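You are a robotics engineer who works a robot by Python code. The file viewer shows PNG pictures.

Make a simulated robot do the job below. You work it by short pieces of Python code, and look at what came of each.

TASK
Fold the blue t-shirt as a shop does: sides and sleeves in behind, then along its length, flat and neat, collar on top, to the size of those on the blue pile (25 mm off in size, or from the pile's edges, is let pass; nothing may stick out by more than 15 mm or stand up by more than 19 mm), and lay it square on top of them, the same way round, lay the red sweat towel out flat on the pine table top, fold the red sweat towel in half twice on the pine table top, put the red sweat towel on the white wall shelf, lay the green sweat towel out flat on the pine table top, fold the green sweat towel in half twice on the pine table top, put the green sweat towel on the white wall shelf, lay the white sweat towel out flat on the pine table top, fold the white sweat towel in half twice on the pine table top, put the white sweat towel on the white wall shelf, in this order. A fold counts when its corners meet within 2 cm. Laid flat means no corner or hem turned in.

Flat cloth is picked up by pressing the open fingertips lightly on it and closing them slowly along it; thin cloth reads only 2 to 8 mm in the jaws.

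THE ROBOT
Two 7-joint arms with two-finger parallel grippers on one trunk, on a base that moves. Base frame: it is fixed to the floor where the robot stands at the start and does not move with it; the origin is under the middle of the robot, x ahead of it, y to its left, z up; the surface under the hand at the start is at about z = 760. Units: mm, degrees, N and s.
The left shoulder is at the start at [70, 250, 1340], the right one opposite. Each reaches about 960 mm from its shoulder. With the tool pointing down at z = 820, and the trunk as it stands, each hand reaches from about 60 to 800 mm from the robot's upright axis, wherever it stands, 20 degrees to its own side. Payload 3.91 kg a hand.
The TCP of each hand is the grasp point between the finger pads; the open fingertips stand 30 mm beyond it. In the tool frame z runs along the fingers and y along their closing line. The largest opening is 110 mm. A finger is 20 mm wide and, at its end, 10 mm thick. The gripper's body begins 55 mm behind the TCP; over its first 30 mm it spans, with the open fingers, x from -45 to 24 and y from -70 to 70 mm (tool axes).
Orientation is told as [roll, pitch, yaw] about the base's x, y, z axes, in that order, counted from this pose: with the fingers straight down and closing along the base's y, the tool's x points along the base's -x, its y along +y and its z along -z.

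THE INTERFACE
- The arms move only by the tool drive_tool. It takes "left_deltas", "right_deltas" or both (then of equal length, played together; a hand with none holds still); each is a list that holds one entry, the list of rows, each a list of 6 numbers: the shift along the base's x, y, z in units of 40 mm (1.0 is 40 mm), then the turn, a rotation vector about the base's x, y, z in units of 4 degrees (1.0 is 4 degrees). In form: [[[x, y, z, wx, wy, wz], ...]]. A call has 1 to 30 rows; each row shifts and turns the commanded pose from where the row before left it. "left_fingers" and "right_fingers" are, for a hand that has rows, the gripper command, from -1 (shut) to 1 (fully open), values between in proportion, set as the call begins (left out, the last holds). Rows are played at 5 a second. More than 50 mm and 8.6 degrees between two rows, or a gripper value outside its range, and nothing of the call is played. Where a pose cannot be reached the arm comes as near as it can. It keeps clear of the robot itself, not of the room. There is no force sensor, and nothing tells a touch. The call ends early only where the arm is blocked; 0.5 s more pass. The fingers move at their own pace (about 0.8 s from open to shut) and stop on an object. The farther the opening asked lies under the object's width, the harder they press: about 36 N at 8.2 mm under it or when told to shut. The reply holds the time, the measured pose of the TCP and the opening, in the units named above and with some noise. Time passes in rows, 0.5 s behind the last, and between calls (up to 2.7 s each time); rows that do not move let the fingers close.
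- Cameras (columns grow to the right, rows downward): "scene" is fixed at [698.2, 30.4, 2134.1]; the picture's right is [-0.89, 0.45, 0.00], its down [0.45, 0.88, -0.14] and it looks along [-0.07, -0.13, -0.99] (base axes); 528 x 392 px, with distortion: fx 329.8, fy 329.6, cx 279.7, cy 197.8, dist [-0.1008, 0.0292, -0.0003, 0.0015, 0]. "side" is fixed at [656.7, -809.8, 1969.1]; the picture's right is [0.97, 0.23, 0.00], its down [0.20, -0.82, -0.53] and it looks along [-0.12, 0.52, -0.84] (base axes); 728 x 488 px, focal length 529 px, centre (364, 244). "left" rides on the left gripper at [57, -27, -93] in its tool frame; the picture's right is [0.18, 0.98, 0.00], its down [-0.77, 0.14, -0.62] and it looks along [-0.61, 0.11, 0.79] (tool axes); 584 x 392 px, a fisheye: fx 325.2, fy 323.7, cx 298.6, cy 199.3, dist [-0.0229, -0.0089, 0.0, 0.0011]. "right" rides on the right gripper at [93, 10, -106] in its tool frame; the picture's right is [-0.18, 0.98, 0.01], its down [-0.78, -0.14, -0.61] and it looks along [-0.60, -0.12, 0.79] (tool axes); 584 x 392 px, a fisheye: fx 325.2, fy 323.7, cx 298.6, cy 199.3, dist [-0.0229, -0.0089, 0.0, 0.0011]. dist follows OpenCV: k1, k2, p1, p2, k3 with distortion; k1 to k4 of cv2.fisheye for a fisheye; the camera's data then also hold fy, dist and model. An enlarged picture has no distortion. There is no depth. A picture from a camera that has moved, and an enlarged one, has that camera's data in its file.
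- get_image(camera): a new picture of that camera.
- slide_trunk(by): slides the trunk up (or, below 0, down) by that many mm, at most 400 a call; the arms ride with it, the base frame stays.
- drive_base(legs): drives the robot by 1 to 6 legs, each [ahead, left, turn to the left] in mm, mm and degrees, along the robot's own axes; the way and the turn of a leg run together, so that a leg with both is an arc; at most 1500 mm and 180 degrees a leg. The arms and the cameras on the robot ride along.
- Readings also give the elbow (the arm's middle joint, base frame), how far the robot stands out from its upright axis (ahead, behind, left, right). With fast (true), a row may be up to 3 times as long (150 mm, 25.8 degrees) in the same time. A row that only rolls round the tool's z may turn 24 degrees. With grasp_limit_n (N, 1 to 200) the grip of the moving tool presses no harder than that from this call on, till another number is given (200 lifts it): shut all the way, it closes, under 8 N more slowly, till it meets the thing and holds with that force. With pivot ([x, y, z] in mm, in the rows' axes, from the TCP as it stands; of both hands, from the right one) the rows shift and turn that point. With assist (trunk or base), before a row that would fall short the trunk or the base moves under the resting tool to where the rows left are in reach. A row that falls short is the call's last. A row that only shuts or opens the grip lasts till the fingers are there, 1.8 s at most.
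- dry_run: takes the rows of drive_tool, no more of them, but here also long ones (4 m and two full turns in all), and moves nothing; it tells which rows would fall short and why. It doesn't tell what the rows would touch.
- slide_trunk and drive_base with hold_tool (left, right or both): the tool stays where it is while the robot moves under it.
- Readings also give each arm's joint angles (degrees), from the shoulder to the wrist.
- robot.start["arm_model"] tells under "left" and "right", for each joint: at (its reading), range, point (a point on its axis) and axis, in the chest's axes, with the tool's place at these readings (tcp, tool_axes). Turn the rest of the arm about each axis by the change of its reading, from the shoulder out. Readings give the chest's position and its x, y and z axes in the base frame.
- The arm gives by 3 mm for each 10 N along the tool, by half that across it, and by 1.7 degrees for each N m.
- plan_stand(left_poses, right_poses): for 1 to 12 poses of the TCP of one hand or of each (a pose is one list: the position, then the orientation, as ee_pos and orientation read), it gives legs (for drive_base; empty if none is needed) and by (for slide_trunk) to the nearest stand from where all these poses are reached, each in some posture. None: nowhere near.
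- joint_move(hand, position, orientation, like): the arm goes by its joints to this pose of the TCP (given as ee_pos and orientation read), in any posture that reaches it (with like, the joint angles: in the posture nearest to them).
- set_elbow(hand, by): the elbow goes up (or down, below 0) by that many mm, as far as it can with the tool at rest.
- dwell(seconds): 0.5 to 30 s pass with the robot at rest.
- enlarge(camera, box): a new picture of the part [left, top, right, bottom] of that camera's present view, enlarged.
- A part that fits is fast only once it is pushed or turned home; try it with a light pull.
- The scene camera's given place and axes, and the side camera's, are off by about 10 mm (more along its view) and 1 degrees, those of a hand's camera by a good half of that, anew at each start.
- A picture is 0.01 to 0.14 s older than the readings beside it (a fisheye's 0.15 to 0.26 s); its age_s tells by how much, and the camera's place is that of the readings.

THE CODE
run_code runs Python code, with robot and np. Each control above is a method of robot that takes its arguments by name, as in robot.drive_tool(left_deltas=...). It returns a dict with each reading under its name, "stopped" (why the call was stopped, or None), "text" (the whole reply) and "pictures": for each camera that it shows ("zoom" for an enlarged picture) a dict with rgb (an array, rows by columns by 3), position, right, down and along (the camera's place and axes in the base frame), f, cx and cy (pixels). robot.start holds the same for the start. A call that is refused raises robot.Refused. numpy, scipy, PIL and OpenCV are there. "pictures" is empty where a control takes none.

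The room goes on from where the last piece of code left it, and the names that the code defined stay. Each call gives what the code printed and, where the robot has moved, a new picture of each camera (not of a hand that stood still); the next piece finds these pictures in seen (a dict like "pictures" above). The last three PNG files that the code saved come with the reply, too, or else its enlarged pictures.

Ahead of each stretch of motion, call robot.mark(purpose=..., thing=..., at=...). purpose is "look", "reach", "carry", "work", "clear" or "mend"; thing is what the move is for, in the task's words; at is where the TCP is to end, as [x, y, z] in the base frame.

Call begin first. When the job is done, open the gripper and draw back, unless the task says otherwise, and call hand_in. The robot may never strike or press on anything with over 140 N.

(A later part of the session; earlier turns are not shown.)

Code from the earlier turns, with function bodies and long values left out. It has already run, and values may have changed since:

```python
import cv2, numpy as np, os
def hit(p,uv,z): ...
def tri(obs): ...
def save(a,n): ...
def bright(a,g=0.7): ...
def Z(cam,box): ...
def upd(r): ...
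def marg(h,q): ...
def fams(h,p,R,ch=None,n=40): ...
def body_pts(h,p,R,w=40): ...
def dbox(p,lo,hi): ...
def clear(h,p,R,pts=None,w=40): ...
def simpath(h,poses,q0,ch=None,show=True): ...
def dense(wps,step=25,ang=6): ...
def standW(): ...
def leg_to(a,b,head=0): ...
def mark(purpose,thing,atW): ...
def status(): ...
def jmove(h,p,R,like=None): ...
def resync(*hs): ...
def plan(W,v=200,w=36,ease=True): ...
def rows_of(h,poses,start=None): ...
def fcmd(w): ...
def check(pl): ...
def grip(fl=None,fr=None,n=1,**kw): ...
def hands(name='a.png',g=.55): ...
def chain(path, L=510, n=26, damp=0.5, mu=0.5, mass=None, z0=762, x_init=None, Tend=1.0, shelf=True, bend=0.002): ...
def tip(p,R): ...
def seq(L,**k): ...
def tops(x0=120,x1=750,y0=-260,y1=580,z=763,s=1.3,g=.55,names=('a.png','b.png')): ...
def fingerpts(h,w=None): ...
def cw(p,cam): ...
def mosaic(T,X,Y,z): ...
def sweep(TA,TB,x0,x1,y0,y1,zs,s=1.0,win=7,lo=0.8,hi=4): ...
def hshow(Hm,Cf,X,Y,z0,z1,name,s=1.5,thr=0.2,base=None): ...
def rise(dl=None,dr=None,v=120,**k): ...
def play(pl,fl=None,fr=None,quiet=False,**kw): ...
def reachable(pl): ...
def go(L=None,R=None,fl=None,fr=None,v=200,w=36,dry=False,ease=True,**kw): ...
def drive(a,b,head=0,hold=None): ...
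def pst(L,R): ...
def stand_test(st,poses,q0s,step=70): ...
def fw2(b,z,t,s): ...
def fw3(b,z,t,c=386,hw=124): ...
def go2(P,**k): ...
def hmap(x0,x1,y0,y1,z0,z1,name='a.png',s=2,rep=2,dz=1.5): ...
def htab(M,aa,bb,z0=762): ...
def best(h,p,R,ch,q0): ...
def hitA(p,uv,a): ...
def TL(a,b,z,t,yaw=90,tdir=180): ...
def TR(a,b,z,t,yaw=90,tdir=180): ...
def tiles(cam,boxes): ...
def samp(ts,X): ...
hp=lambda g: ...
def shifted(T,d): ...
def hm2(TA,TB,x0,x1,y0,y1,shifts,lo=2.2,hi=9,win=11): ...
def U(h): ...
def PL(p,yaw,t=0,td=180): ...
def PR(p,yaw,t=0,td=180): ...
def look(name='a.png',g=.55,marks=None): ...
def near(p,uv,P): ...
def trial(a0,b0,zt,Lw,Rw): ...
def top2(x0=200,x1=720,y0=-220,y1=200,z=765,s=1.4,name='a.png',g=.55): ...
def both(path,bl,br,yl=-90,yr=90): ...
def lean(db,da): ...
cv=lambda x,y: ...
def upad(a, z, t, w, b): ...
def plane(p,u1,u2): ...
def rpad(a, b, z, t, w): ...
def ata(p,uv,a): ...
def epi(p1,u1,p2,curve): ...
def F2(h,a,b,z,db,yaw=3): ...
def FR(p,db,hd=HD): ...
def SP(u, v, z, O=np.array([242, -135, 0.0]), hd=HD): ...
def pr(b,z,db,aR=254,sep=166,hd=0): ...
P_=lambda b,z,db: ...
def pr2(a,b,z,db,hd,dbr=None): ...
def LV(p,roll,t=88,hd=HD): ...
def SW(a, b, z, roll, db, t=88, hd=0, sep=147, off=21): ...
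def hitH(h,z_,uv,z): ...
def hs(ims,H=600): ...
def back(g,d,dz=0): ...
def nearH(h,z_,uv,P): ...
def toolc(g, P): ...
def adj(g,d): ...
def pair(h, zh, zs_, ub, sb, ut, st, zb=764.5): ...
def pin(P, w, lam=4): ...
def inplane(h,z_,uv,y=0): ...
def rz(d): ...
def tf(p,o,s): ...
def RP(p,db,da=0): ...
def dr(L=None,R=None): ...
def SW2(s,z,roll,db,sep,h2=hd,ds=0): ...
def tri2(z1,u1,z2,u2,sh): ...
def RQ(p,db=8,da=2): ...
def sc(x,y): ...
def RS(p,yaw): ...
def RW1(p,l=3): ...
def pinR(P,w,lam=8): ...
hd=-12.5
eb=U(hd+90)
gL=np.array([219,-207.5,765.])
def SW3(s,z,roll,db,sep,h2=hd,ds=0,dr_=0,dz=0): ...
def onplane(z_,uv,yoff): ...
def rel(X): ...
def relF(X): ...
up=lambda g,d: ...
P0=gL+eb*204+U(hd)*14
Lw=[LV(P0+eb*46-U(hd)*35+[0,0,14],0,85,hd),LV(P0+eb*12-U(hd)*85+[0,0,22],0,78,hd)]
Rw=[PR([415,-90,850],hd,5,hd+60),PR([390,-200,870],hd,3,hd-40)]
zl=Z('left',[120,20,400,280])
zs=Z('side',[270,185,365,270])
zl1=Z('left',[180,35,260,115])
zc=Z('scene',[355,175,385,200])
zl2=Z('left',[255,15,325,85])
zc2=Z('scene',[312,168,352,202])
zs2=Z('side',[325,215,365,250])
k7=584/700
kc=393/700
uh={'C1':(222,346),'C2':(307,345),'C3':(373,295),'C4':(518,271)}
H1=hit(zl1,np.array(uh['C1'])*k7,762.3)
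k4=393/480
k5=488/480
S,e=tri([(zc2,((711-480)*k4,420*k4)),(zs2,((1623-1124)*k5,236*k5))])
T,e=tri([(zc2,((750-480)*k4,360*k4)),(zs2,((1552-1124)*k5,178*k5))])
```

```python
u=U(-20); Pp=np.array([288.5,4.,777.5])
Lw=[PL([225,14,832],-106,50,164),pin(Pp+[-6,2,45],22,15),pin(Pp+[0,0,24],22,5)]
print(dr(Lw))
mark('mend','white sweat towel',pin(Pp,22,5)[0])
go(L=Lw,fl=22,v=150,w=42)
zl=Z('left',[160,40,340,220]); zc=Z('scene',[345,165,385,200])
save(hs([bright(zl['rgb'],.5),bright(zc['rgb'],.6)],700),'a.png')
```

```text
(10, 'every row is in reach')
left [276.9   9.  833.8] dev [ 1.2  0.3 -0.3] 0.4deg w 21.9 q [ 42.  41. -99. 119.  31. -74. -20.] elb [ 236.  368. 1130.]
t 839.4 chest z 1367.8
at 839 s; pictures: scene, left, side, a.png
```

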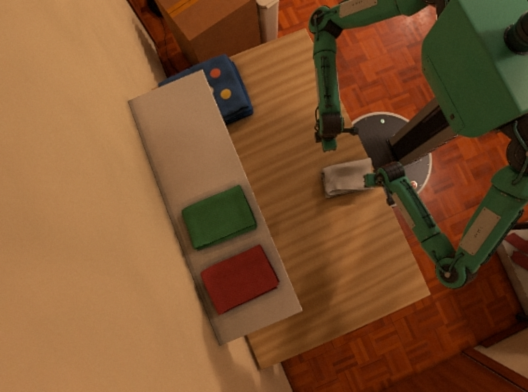

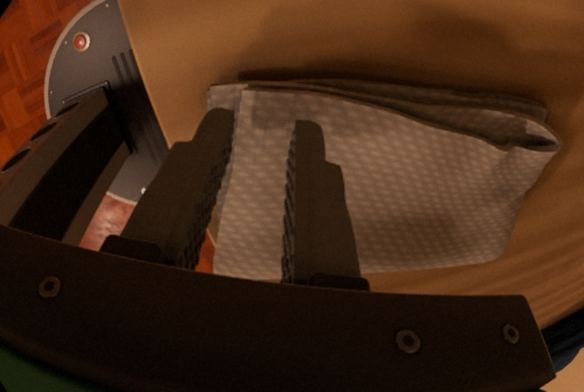

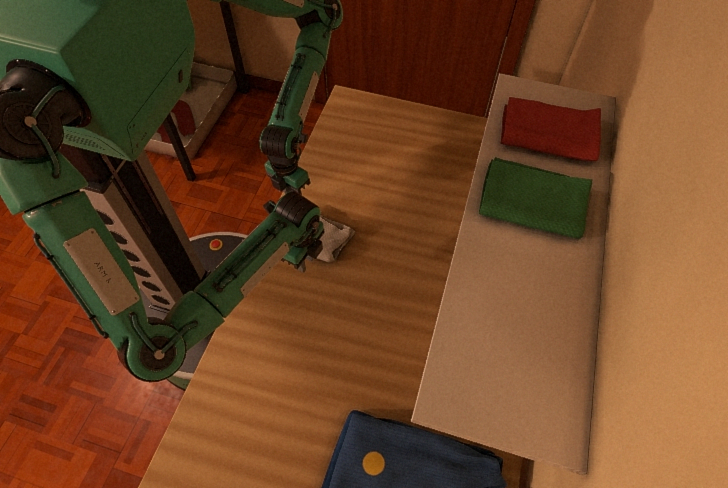

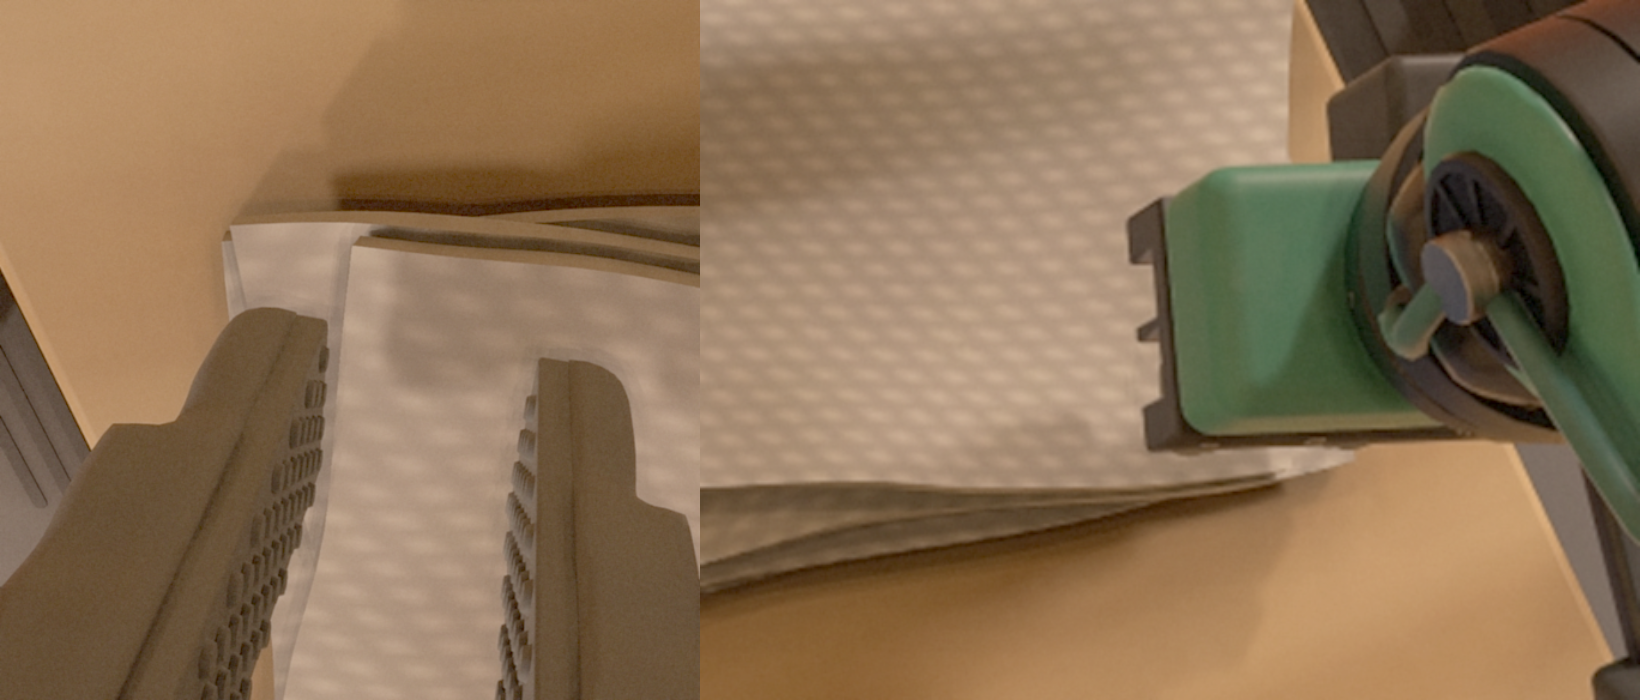

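```python
v_=U(70)
for n,u_,z in(('C4',(355,246),781.8),('hem',(335,430),781),('hem',(312,600),780),('side',(550,262),781),('C3',(232,226),775.5),('C1',(223,240),764.5)):
    X=hitH('left',zl,np.array(u_)*k7,z); print(n,X,'u',round((X-Pp)@u,1),'v',round((X-Pp)@v_,1))
```

```text
C4 [273.5  20.4 781.8] u -19.7 v 10.3
hem [264.2  -3.  781. ] u -20.4 v -14.9
hem [252.5 -30.4 780. ] u -22.0 v -44.6
side [295.9  13.7 781. ] u 3.6 v 11.7
C3 [258.8  23.4 775.5] u -34.5 v 8.0
C1 [254.2  18.4 764.5] u -37.1 v 1.8
at 839 s; pictures: none, as the robot has not moved
```

```python
Pp=Pp-2*u; print(Pp)
go(L=[pin(Pp,22,5)],v=40)
zl=Z('left',[160,40,340,220])
save(bright(zl['rgb'],.5),'a.png')
```

```text
[286.6   4.7 777.5]
left [274.9   9.1 810.4] dev [ 1.  -0.2  0.3] 0.4deg w 21.9 q [  40.   40. -100.  116.   30.  -72.  -20.] elb [ 232.  363. 1122.]
t 840.7 chest z 1367.8
at 841 s; pictures: scene, left, side, a.png
```

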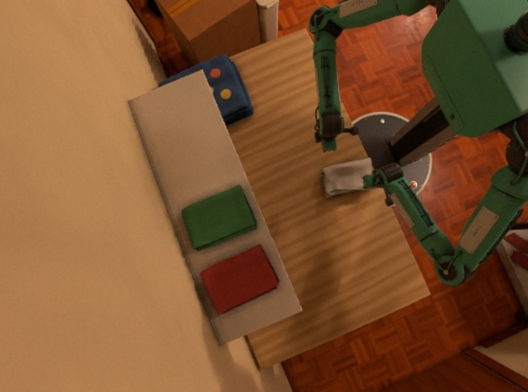

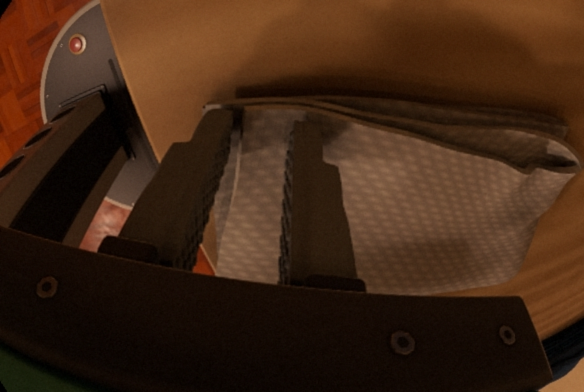

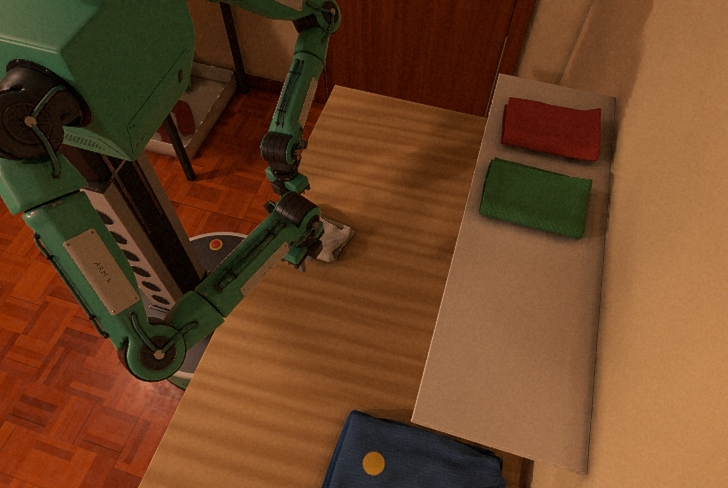

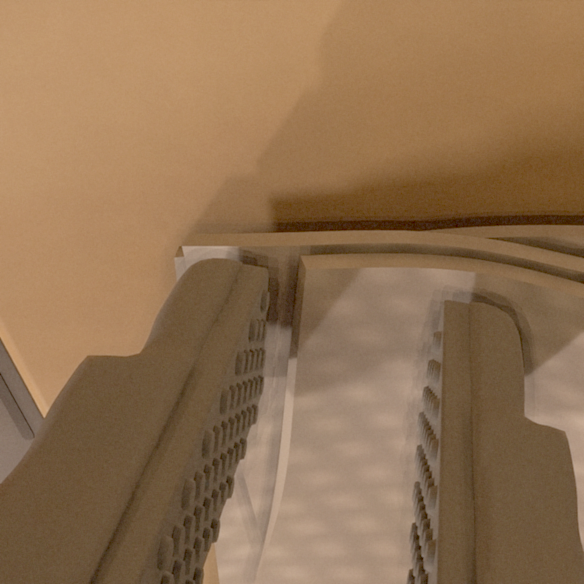

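```python
play({'left':[pin(Pp,14,5),pin(Pp,12,5)]},fl=12)
zl=Z('left',[160,40,340,220])
save(bright(zl['rgb'],.5),'a.png')
```

```text
left [279.1   8.  810.6] dev [0.5 0.4 0. ] 0.3deg w 10.9 q [  40.   40. -100.  115.   30.  -72.  -21.] elb [ 234.  362. 1122.]
t 841.2 chest z 1367.8
at 841 s; pictures: scene, left, side, a.png
```

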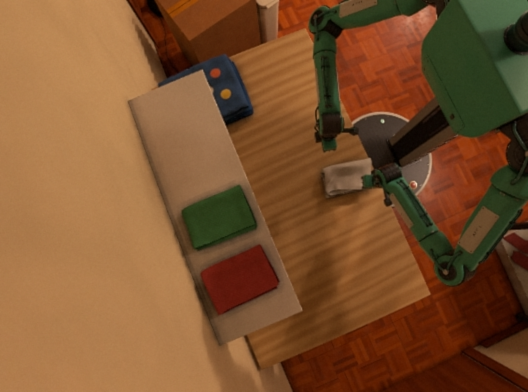

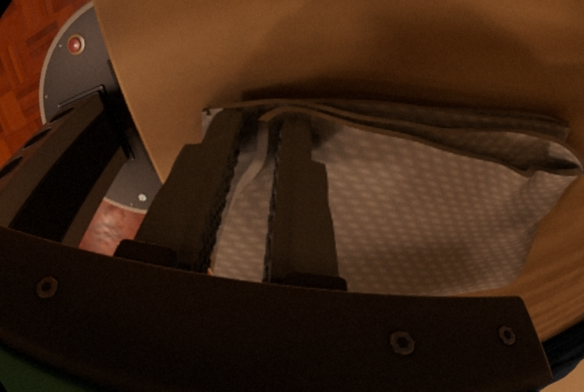

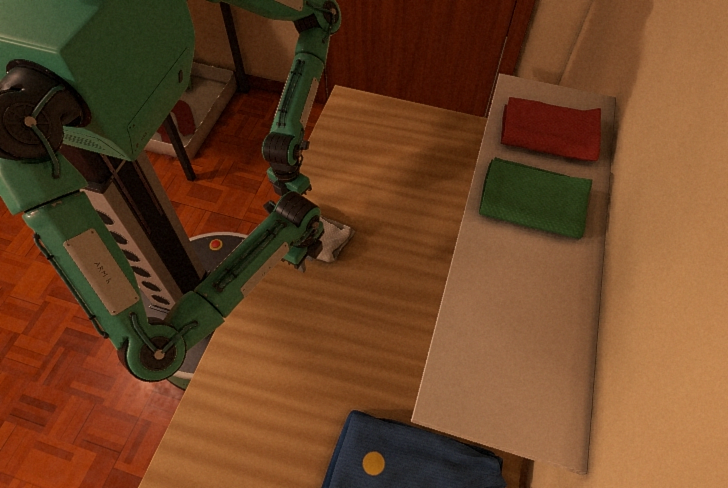

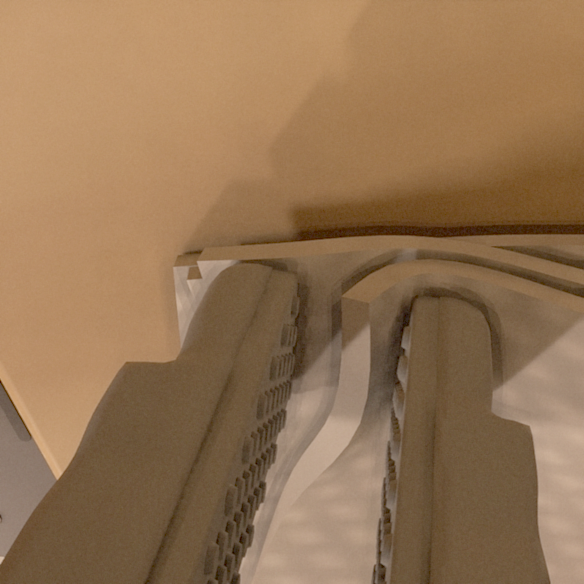

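```python
play({'left':[pin(Pp,5,5),pin(Pp,3,5)]},fl=0)
go(L=[pin(Pp+[0,0,12]-3*u,3,5)],v=40)
zl=Z('left',[160,40,340,220])
save(bright(zl['rgb'],.5),'a.png')
```

```text
left [283.3   6.5 810.9] dev [ 0.5  0.4 -0.1] 0.3deg w 2.6 q [  41.   40. -100.  115.   31.  -72.  -21.] elb [ 236.  361. 1122.]
t 841.8 chest z 1367.8
left [280.5   7.6 823.3] dev [0.6 0.5 0.3] 0.3deg w 2.5 q [ 41.  40. -99. 117.  31. -73. -21.] elb [ 236.  364. 1126.]
t 842.6 chest z 1367.8
at 843 s; pictures: scene, left, side, a.png
```

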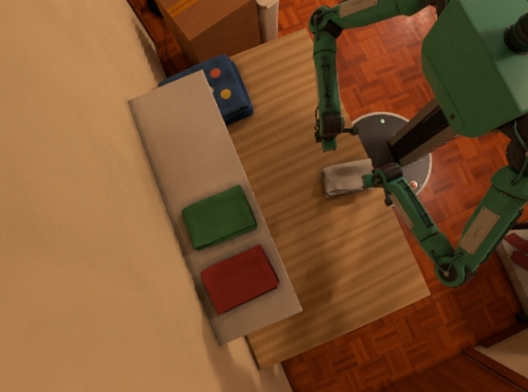

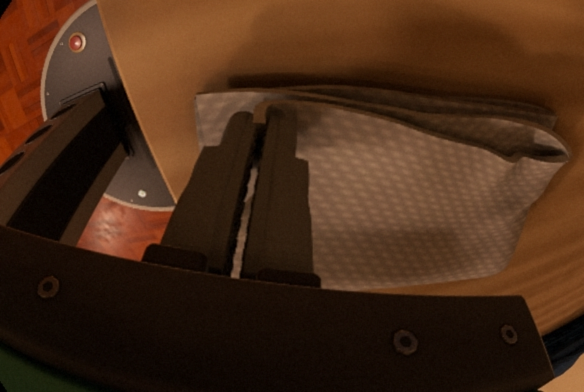

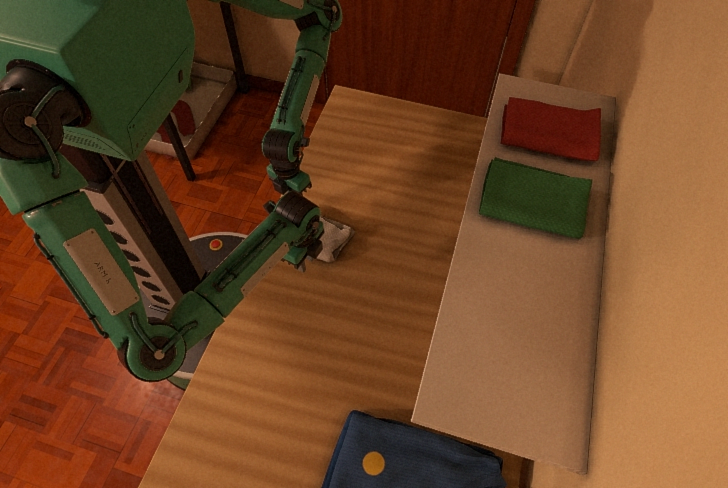

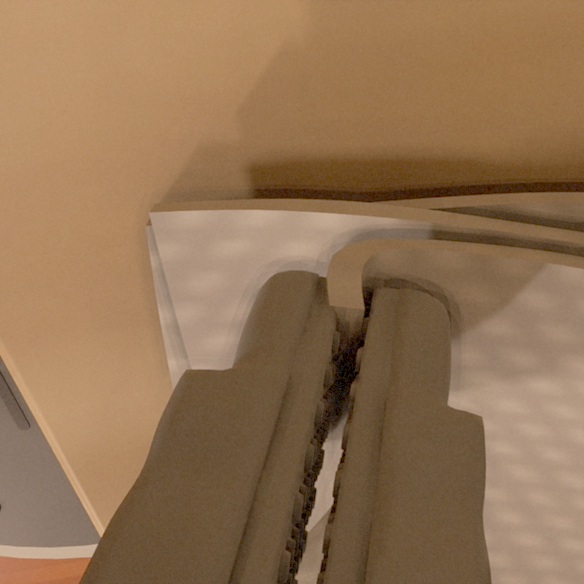

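```python
P2=Pp-15*U(hd)-3*eb
mark('mend','white sweat towel',pin(P2+[0,0,4],3,5)[0])
go(L=[pin(Pp+[0,0,14]-10*U(hd)-2*eb,3,5),pin(P2+[0,0,5],3,5)],v=30)
zl=Z('left',[160,40,340,220]); zc=Z('scene',[312,150,385,202])
save(hs([bright(zl['rgb'],.5),bright(zc['rgb'],.6)],600),'a.png')
```

```text
left [267.9   6.4 815.2] dev [ 0.4 -0.  -0.8] 0.3deg w 2.5 q [  40.   40. -100.  117.   29.  -73.  -20.] elb [ 230.  363. 1120.]
t 844.0 chest z 1367.8
at 844 s; pictures: scene, left, side, a.png
```

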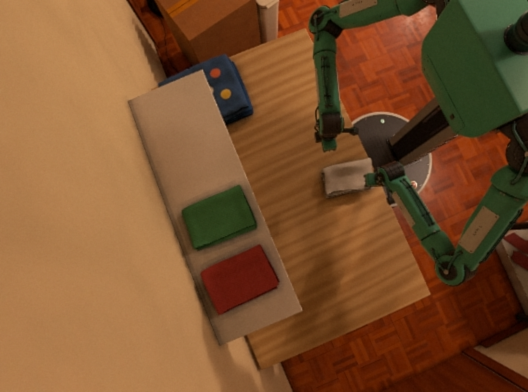

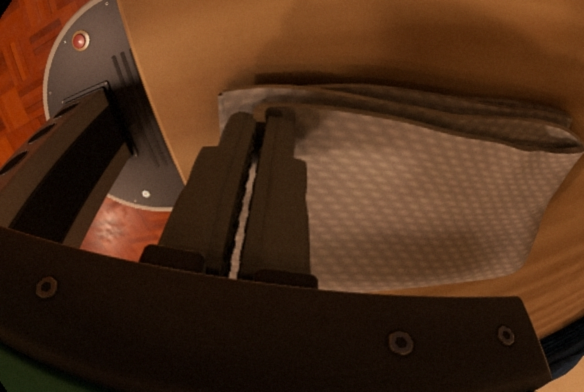

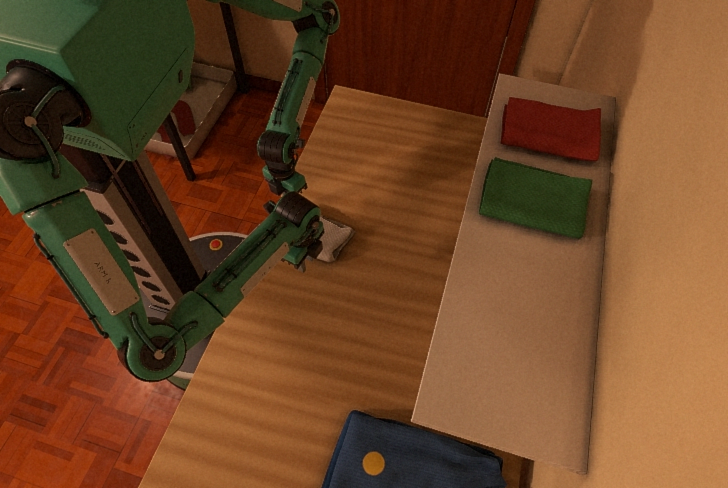

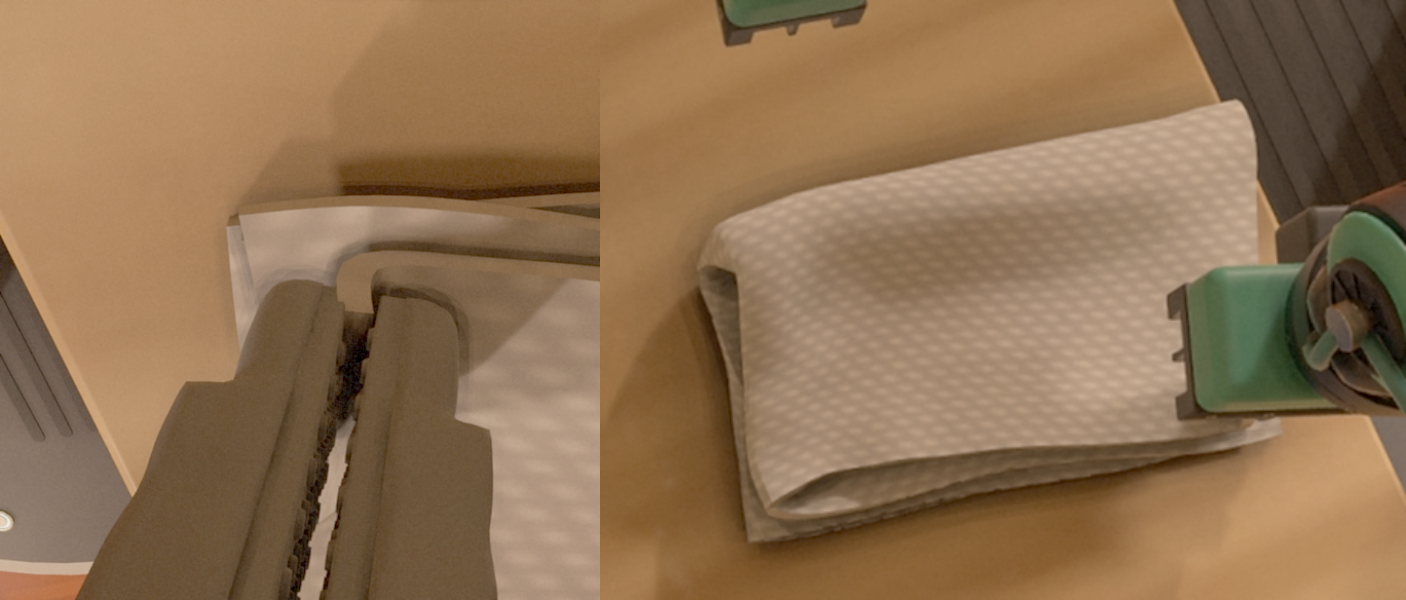

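```python
Q=P2+[0,0,3]
mark('clear','white sweat towel',pin(Q+[0,0,35],26,5)[0])
play({'left':[pin(Q,16,5),pin(Q+[0,0,1],26,5),pin(Q+[0,0,7],26,5),pin(Q+[0,0,20],26,5),pin(Q+[0,0,35],26,5)]},fl=26)
zl=Z('left',[160,30,340,210]); zc=Z('scene',[312,150,385,202])
save(hs([bright(zl['rgb'],.5),bright(zc['rgb'],.6)],600),'a.png')
zs2=Z('side',[315,205,370,270]); zl2=Z('left',[420,60,584,220]); zr2=Z('right',[370,20,540,160])
save(hs([bright(zl2['rgb'],.5),bright(zs2['rgb'],.6),bright(zr2['rgb'],.6)],500),'b.png')
```

```text
left [257.1  10.2 848.1] dev [ 0.4 -0.2  0.1] 0.3deg w 25.5 q [ 40.  42. -99. 123.  30. -77. -19.] elb [ 228.  375. 1130.]
t 845.4 chest z 1367.8
at 845 s; pictures: scene, left, side, a.png, b.png
```

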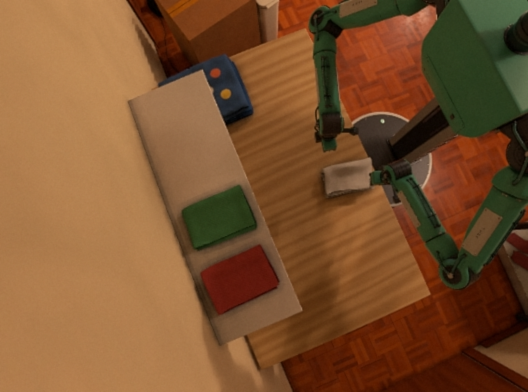

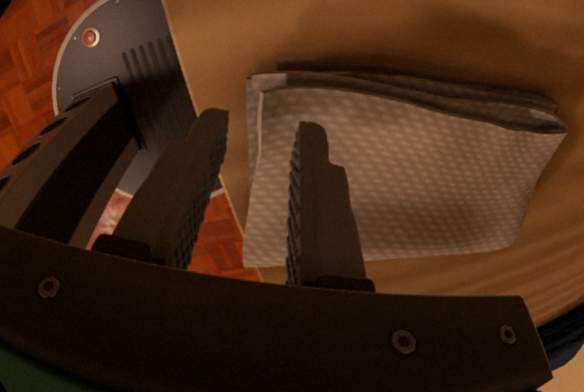

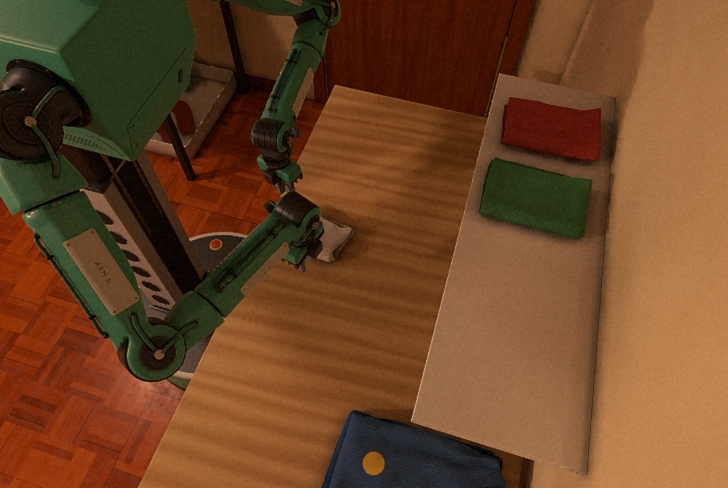

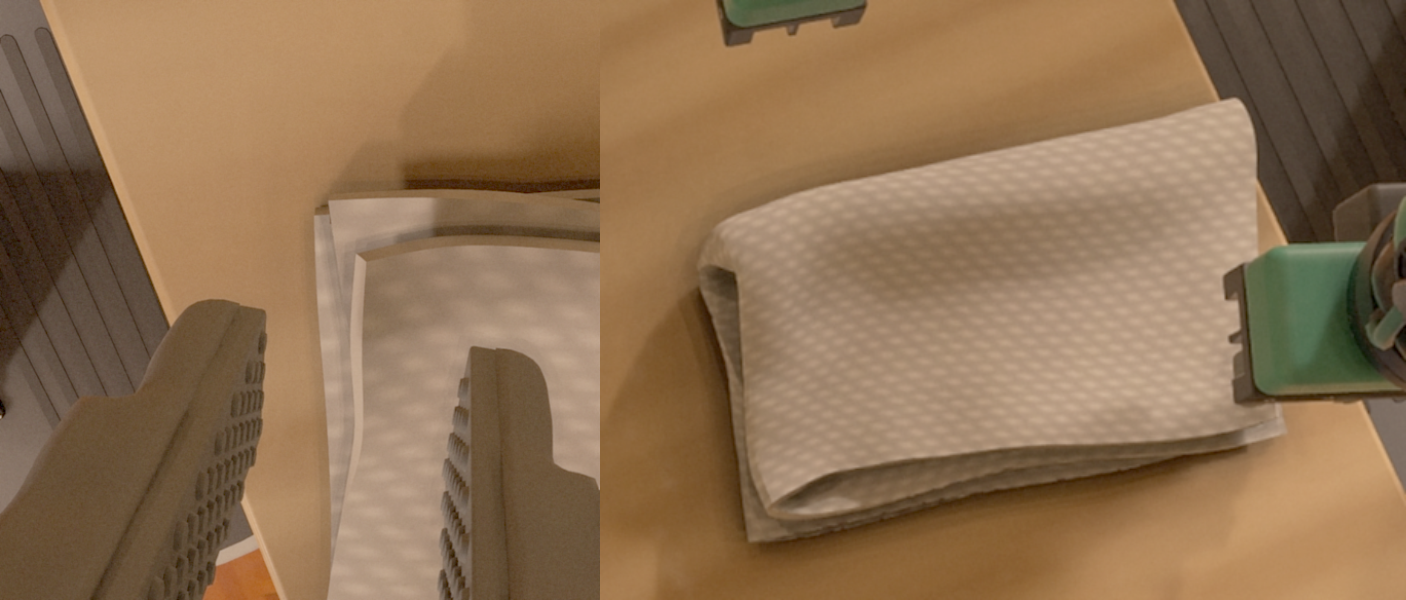

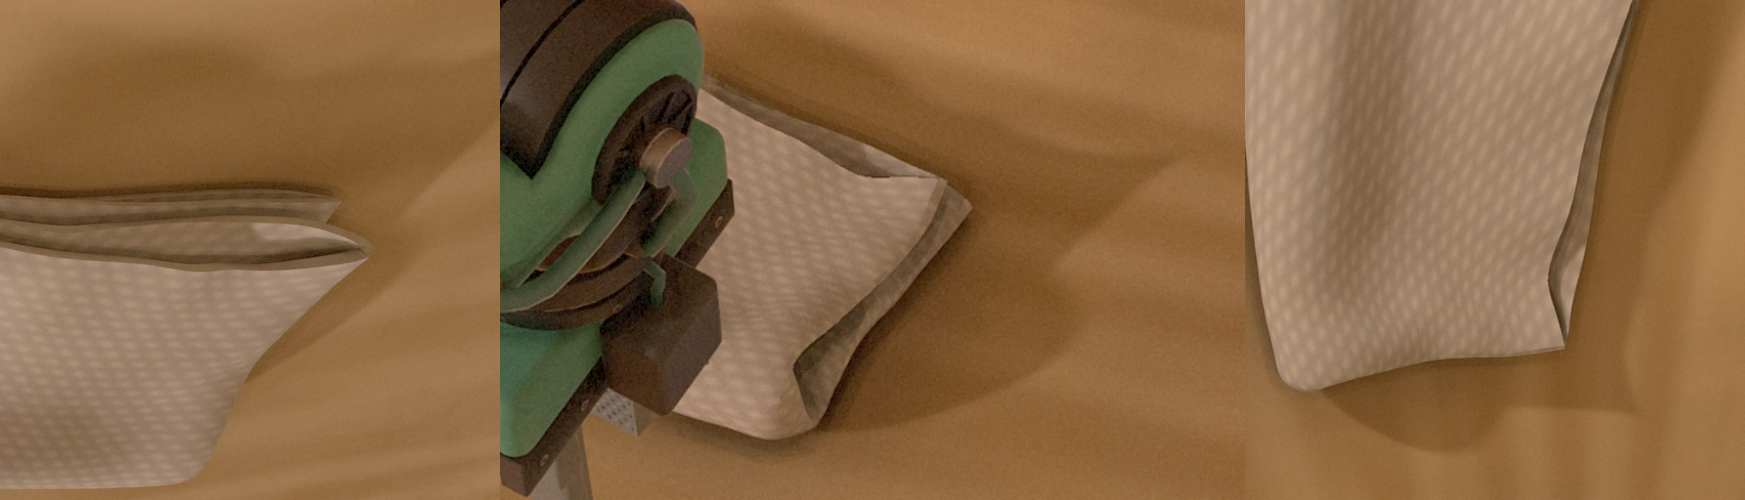

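```python
k=584/600
X1=hitH('left',zl,np.array((315,211))*k,762.3); X3=hitH('left',zl,np.array((330,195))*k,773.3)
for z in(781,784,787): print('C4',z,rel(hitH('left',zl,np.array((360,257))*k,z)-X1))
print('C3',rel(X3-X1))
kc=zc['rgb'].shape[0]/600; k5=zs2['rgb'].shape[0]/500
S,e=tri([(zc,((750-600)*kc,541*kc)),(zs2,((972-500)*k5,207*k5))]); print('static end',S,e)
T,e=tri([(zc,((768-600)*kc,508*kc)),(zs2,((944-500)*k5,181*k5))]); print('top end',T,e,rel(T-S))
print('crease2 near', hit(zc,((1240-600)*kc,100*kc),772),'C3',hit(zc,((1284-600)*kc,434*kc),773.5),'far right',hit(zc,((705-600)*kc,245*kc),772))
```

```text
C4 781 [ 7.9 -0.7 18.7]
C4 784 [ 8.   0.5 21.7]
C4 787 [ 8.   1.6 24.7]
C3 [ 3.2  6.3 11. ]
static end [458.5 -13.5 764.9] [array([-0.8,  0.4]), array([-1.3, -0.4])]
top end [451.  -20.7 788.3] [array([-0.4,  0.2]), array([-0.6, -0.2])] [-5.7 -8.6 23.4]
crease2 near [213.8 -97.1 772. ] C3 [254.4  28.7 773.5] far right [ 428.4 -125.4  772. ]
at 845 s; pictures: none, as the robot has not moved
```

```python
C4=X1+8*U(hd); Pt=C4-8*v_; Pt[2]=777.5
pr=np.array([426.3,-40,777.])
RT=lambda p:PR(p,hd,4,hd+45)
Lw=[pin(Pt+[0,0,34],26,5),pin(Pt+[0,0,22],26,5),pin(Pt+[0,0,10],26,5),pin(Pt,26,5)]
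Rw=[PR([412,-110,845],hd,3,hd+20),RT(pr-6*eb+[0,0,35]),RT(pr-3*eb+[0,0,12]),RT(pr)]
print(dr(Lw,Rw))
mark('work','white sweat towel',Rw[-1][0])
go(L=Lw,R=Rw,v=[170,140,70,40])
zl=Z('left',[160,30,340,210]); zr=Z('right',[200,80,420,280])
save(hs([bright(zl['rgb'],.5),bright(zr['rgb'],.55)],600),'a.png')
```

```text
(7, 'every row is in reach')
left [242.5  12.6 809.4] dev [ 0.1  0.5 -0.6] 0.3deg w 25.5 q [  38.   41. -102.  118.   26.  -73.  -18.] elb [ 219.  368. 1117.]
right [428.1 -37.6 807.1] dev [0.  1.3 1.2] 0.4deg w 23.6 q [ 40.   1. -78.  71.  42. -85.  81.] elb [ 291. -366. 1065.]
t 848.0 chest z 1367.1
at 848 s; pictures: scene, right, left, side, a.png
```

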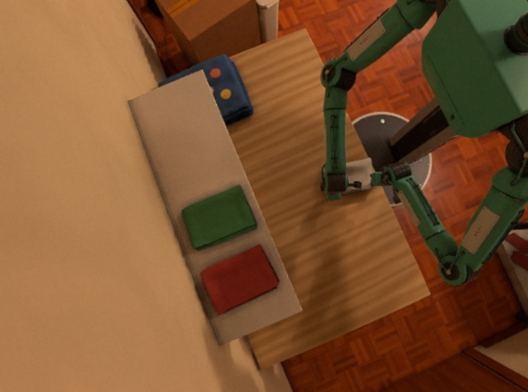

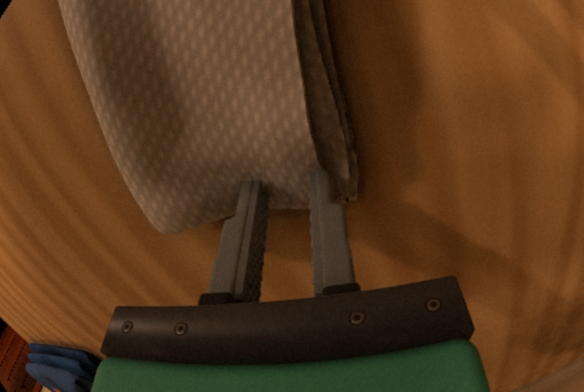

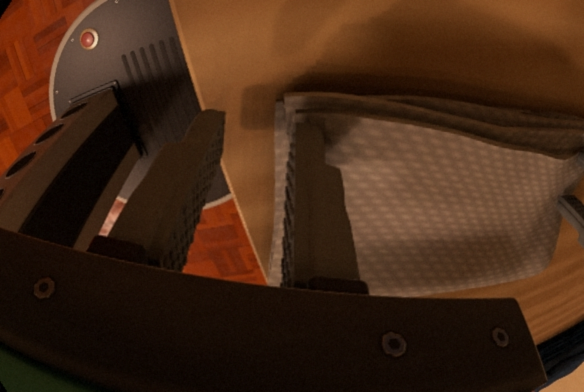

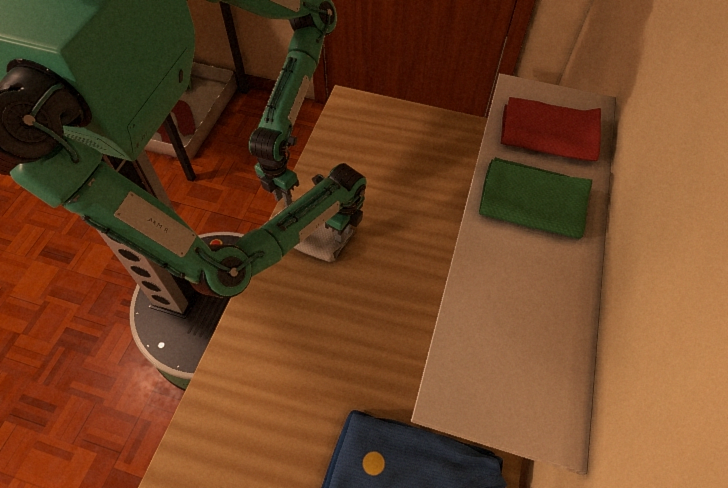

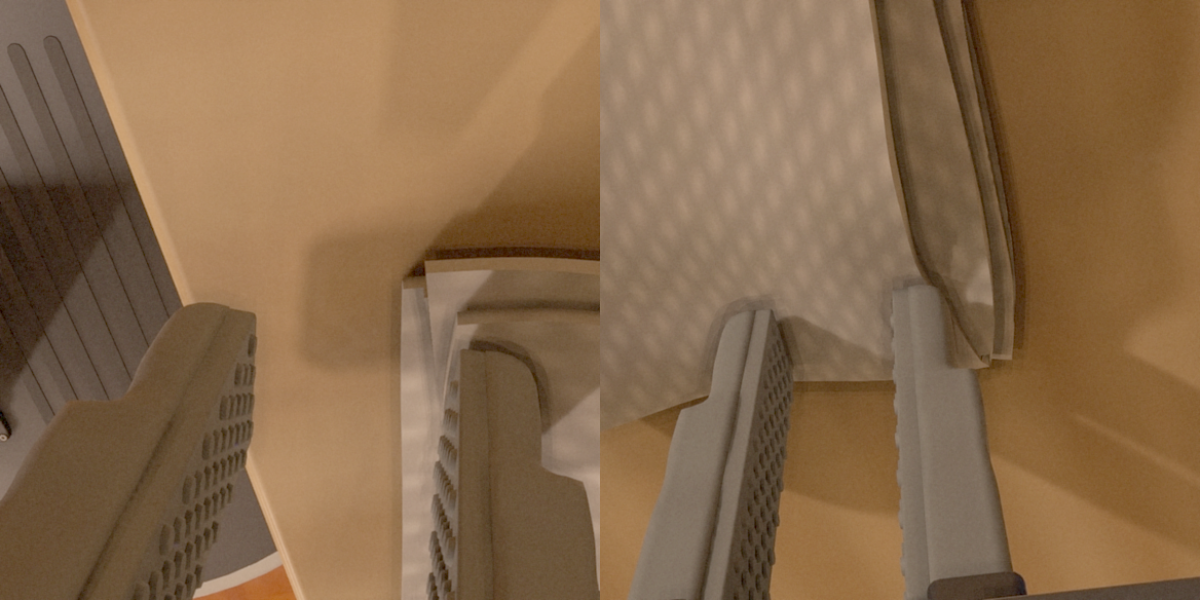

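```python
pS=np.array([299,-49,776.5])
mark('clear','white sweat towel',LV([160,-31,772],0,88,0)[0])
go(L=[pin(Pt+[0,0,25],26,5)],R=[RT(pr+[0,0,25])],v=100)
Lw=[PL([218,4,828],-103,42,167),LV([168,-22,800],0,76,-3),LV([158,-31,772],0,88,0)]
Rw=[PR([400,-52,825],hd,4,hd+20),RS([345,-55,828],hd),RS(pS+[0,0,45],hd)]
print(dr(Lw,Rw))
mark('reach','white sweat towel',Lw[-1][0])
go(L=Lw,R=Rw,fl=50,fr=66,v=160,w=42)
upd(robot.dwell(seconds=2))
zl=Z('left',[120,0,400,280]); zr=Z('right',[130,0,480,300])
save(hs([bright(zl['rgb'],.5),bright(zr['rgb'],.55)],600),'a.png')
top2(160,480,-200,80,z=772,s=2.4,name='b.png')
```

```text
left [243.2  11.9 834.8] dev [ 0.8 -0.3 -0.2] 0.3deg w 25.5 q [  39.   42. -101.  122.   28.  -76.  -17.] elb [ 222.  373. 1124.]
right [428.2 -37.7 831.5] dev [0.1 1.2 0.6] 0.4deg w 23.7 q [ 41.   2. -77.  75.  43. -88.  82.] elb [ 296. -371. 1069.]
t 849.4 chest z 1367.1
(12, "left hand would fall short: row 12 (row 12: the arm would meet the robot's body; short by 12.0 mm and 4.0 degrees; no clear posture reaches the last pose from here; it does with the base -71.0 mm ahead and 71.0 to the left; it does with the tool turned by [1.0")
left hand would fall short: row 12 (row 12: the arm would meet the robot's body; short by 12.0 mm and 4.0 degrees; no clear posture reaches the last pose from here; it does with the base -71.0 mm ahead and 71.0 to the left; it does with the tool turned by [1.0, 15.0, 0.0] degrees about the base axes; with assist the robot looks for a place from which the rows are in reach)
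Traceback (most recent call last):
  File "code429", line 8, in <module>
    go(L=Lw,R=Rw,fl=50,fr=66,v=160,w=42)
    ~~^^^^^^^^^^^^^^^^^^^^^^^^^^^^^^^^^^
  File "code57", line 21, in go
    if len(next(iter(pl.values())))>3: reachable(pl)
                                       ~~~~~~~~~^^^^
  File "code57", line 14, in reachable
    if 'every row' not in t: print(t); raise RuntimeError('not in reach')
                                       ^^^^^^^^^^^^^^^^^^^^^^^^^^^^^^^^^^
RuntimeError: not in reach
at 849 s; pictures: scene, right, left, side
```

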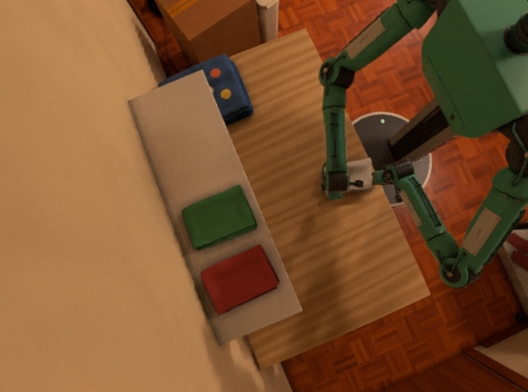

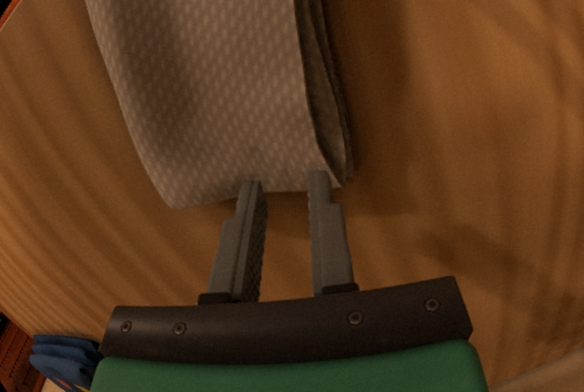

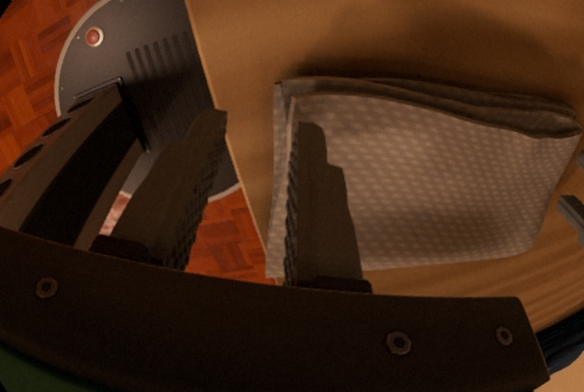

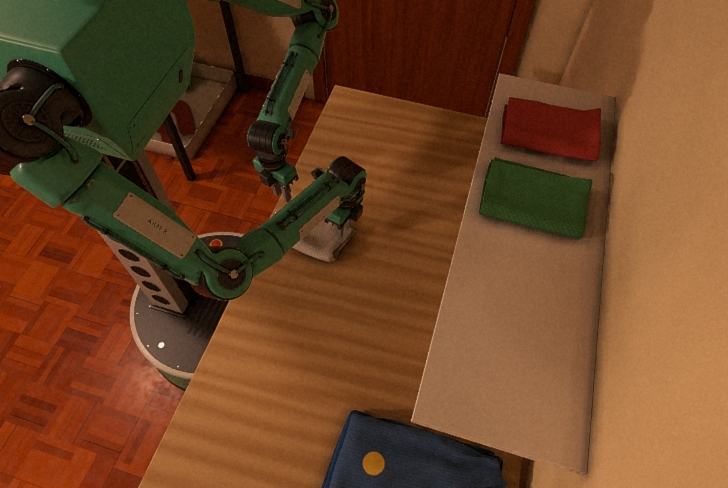

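```python
for a_,b_,h_ in[(165,-31,0),(170,-31,0),(165,-15,0),(162,-31,-6),(162,-20,-4)]:
    Lw=[PL([222,4,828],-103,42,167),LV([a_+12,b_+6,800],0,76,-5),LV([a_,b_,772],0,88,h_)]
    print(a_,b_,h_,dr(Lw,Rw)[1][:120])
```

```text
165 -31 0 every row is in reach
170 -31 0 every row is in reach
165 -15 0 every row is in reach
162 -31 -6 every row is in reach
162 -20 -4 every row is in reach
at 849 s; pictures: scene, side
```

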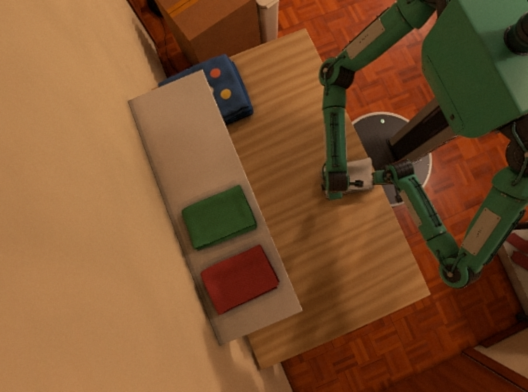

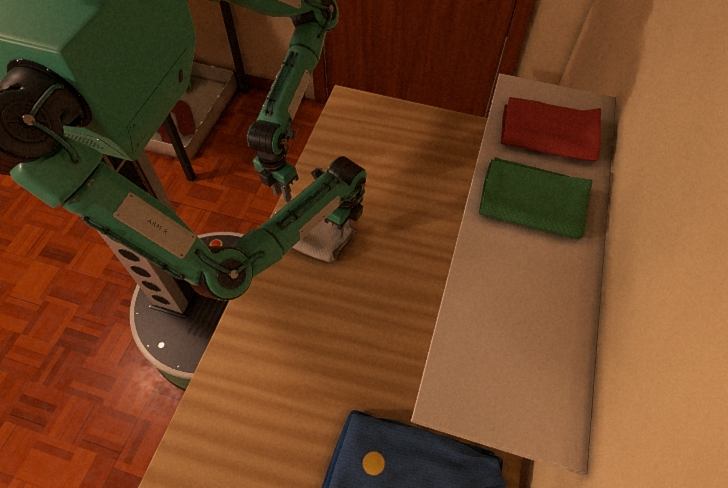

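```python
Lw=[PL([222,4,828],-103,42,167),LV([180,-25,800],0,76,-5),LV([168,-31,772],0,88,0)]
mark('reach','white sweat towel',Lw[-1][0])
go(L=Lw,R=Rw,fl=50,fr=66,v=160,w=42)
upd(robot.dwell(seconds=2))
zl=Z('left',[120,0,400,280]); zr=Z('right',[130,40,480,340])
save(hs([bright(zl['rgb'],.5),bright(zr['rgb'],.55)],600),'a.png')
top2(160,480,-200,80,z=772,s=2.4,name='b.png')
```

```text
left [138.4 -31.9 776.4] dev [ 0.4 -0.9 -0.3] 0.3deg w 50.5 q [   1.   23. -104.   81.  -85. -103.   33.] elb [ 33. 260. 993.]
right [301.8 -48.1 851.3] dev [0.3 1.5 0.9] 0.4deg w 66.0 q [ 33.   8. -81.  96.  39. -93.  95.] elb [ 251. -416. 1037.]
t 852.3 chest z 1367.9
at 854 s; pictures: scene, right, left, side, a.png, b.png
```

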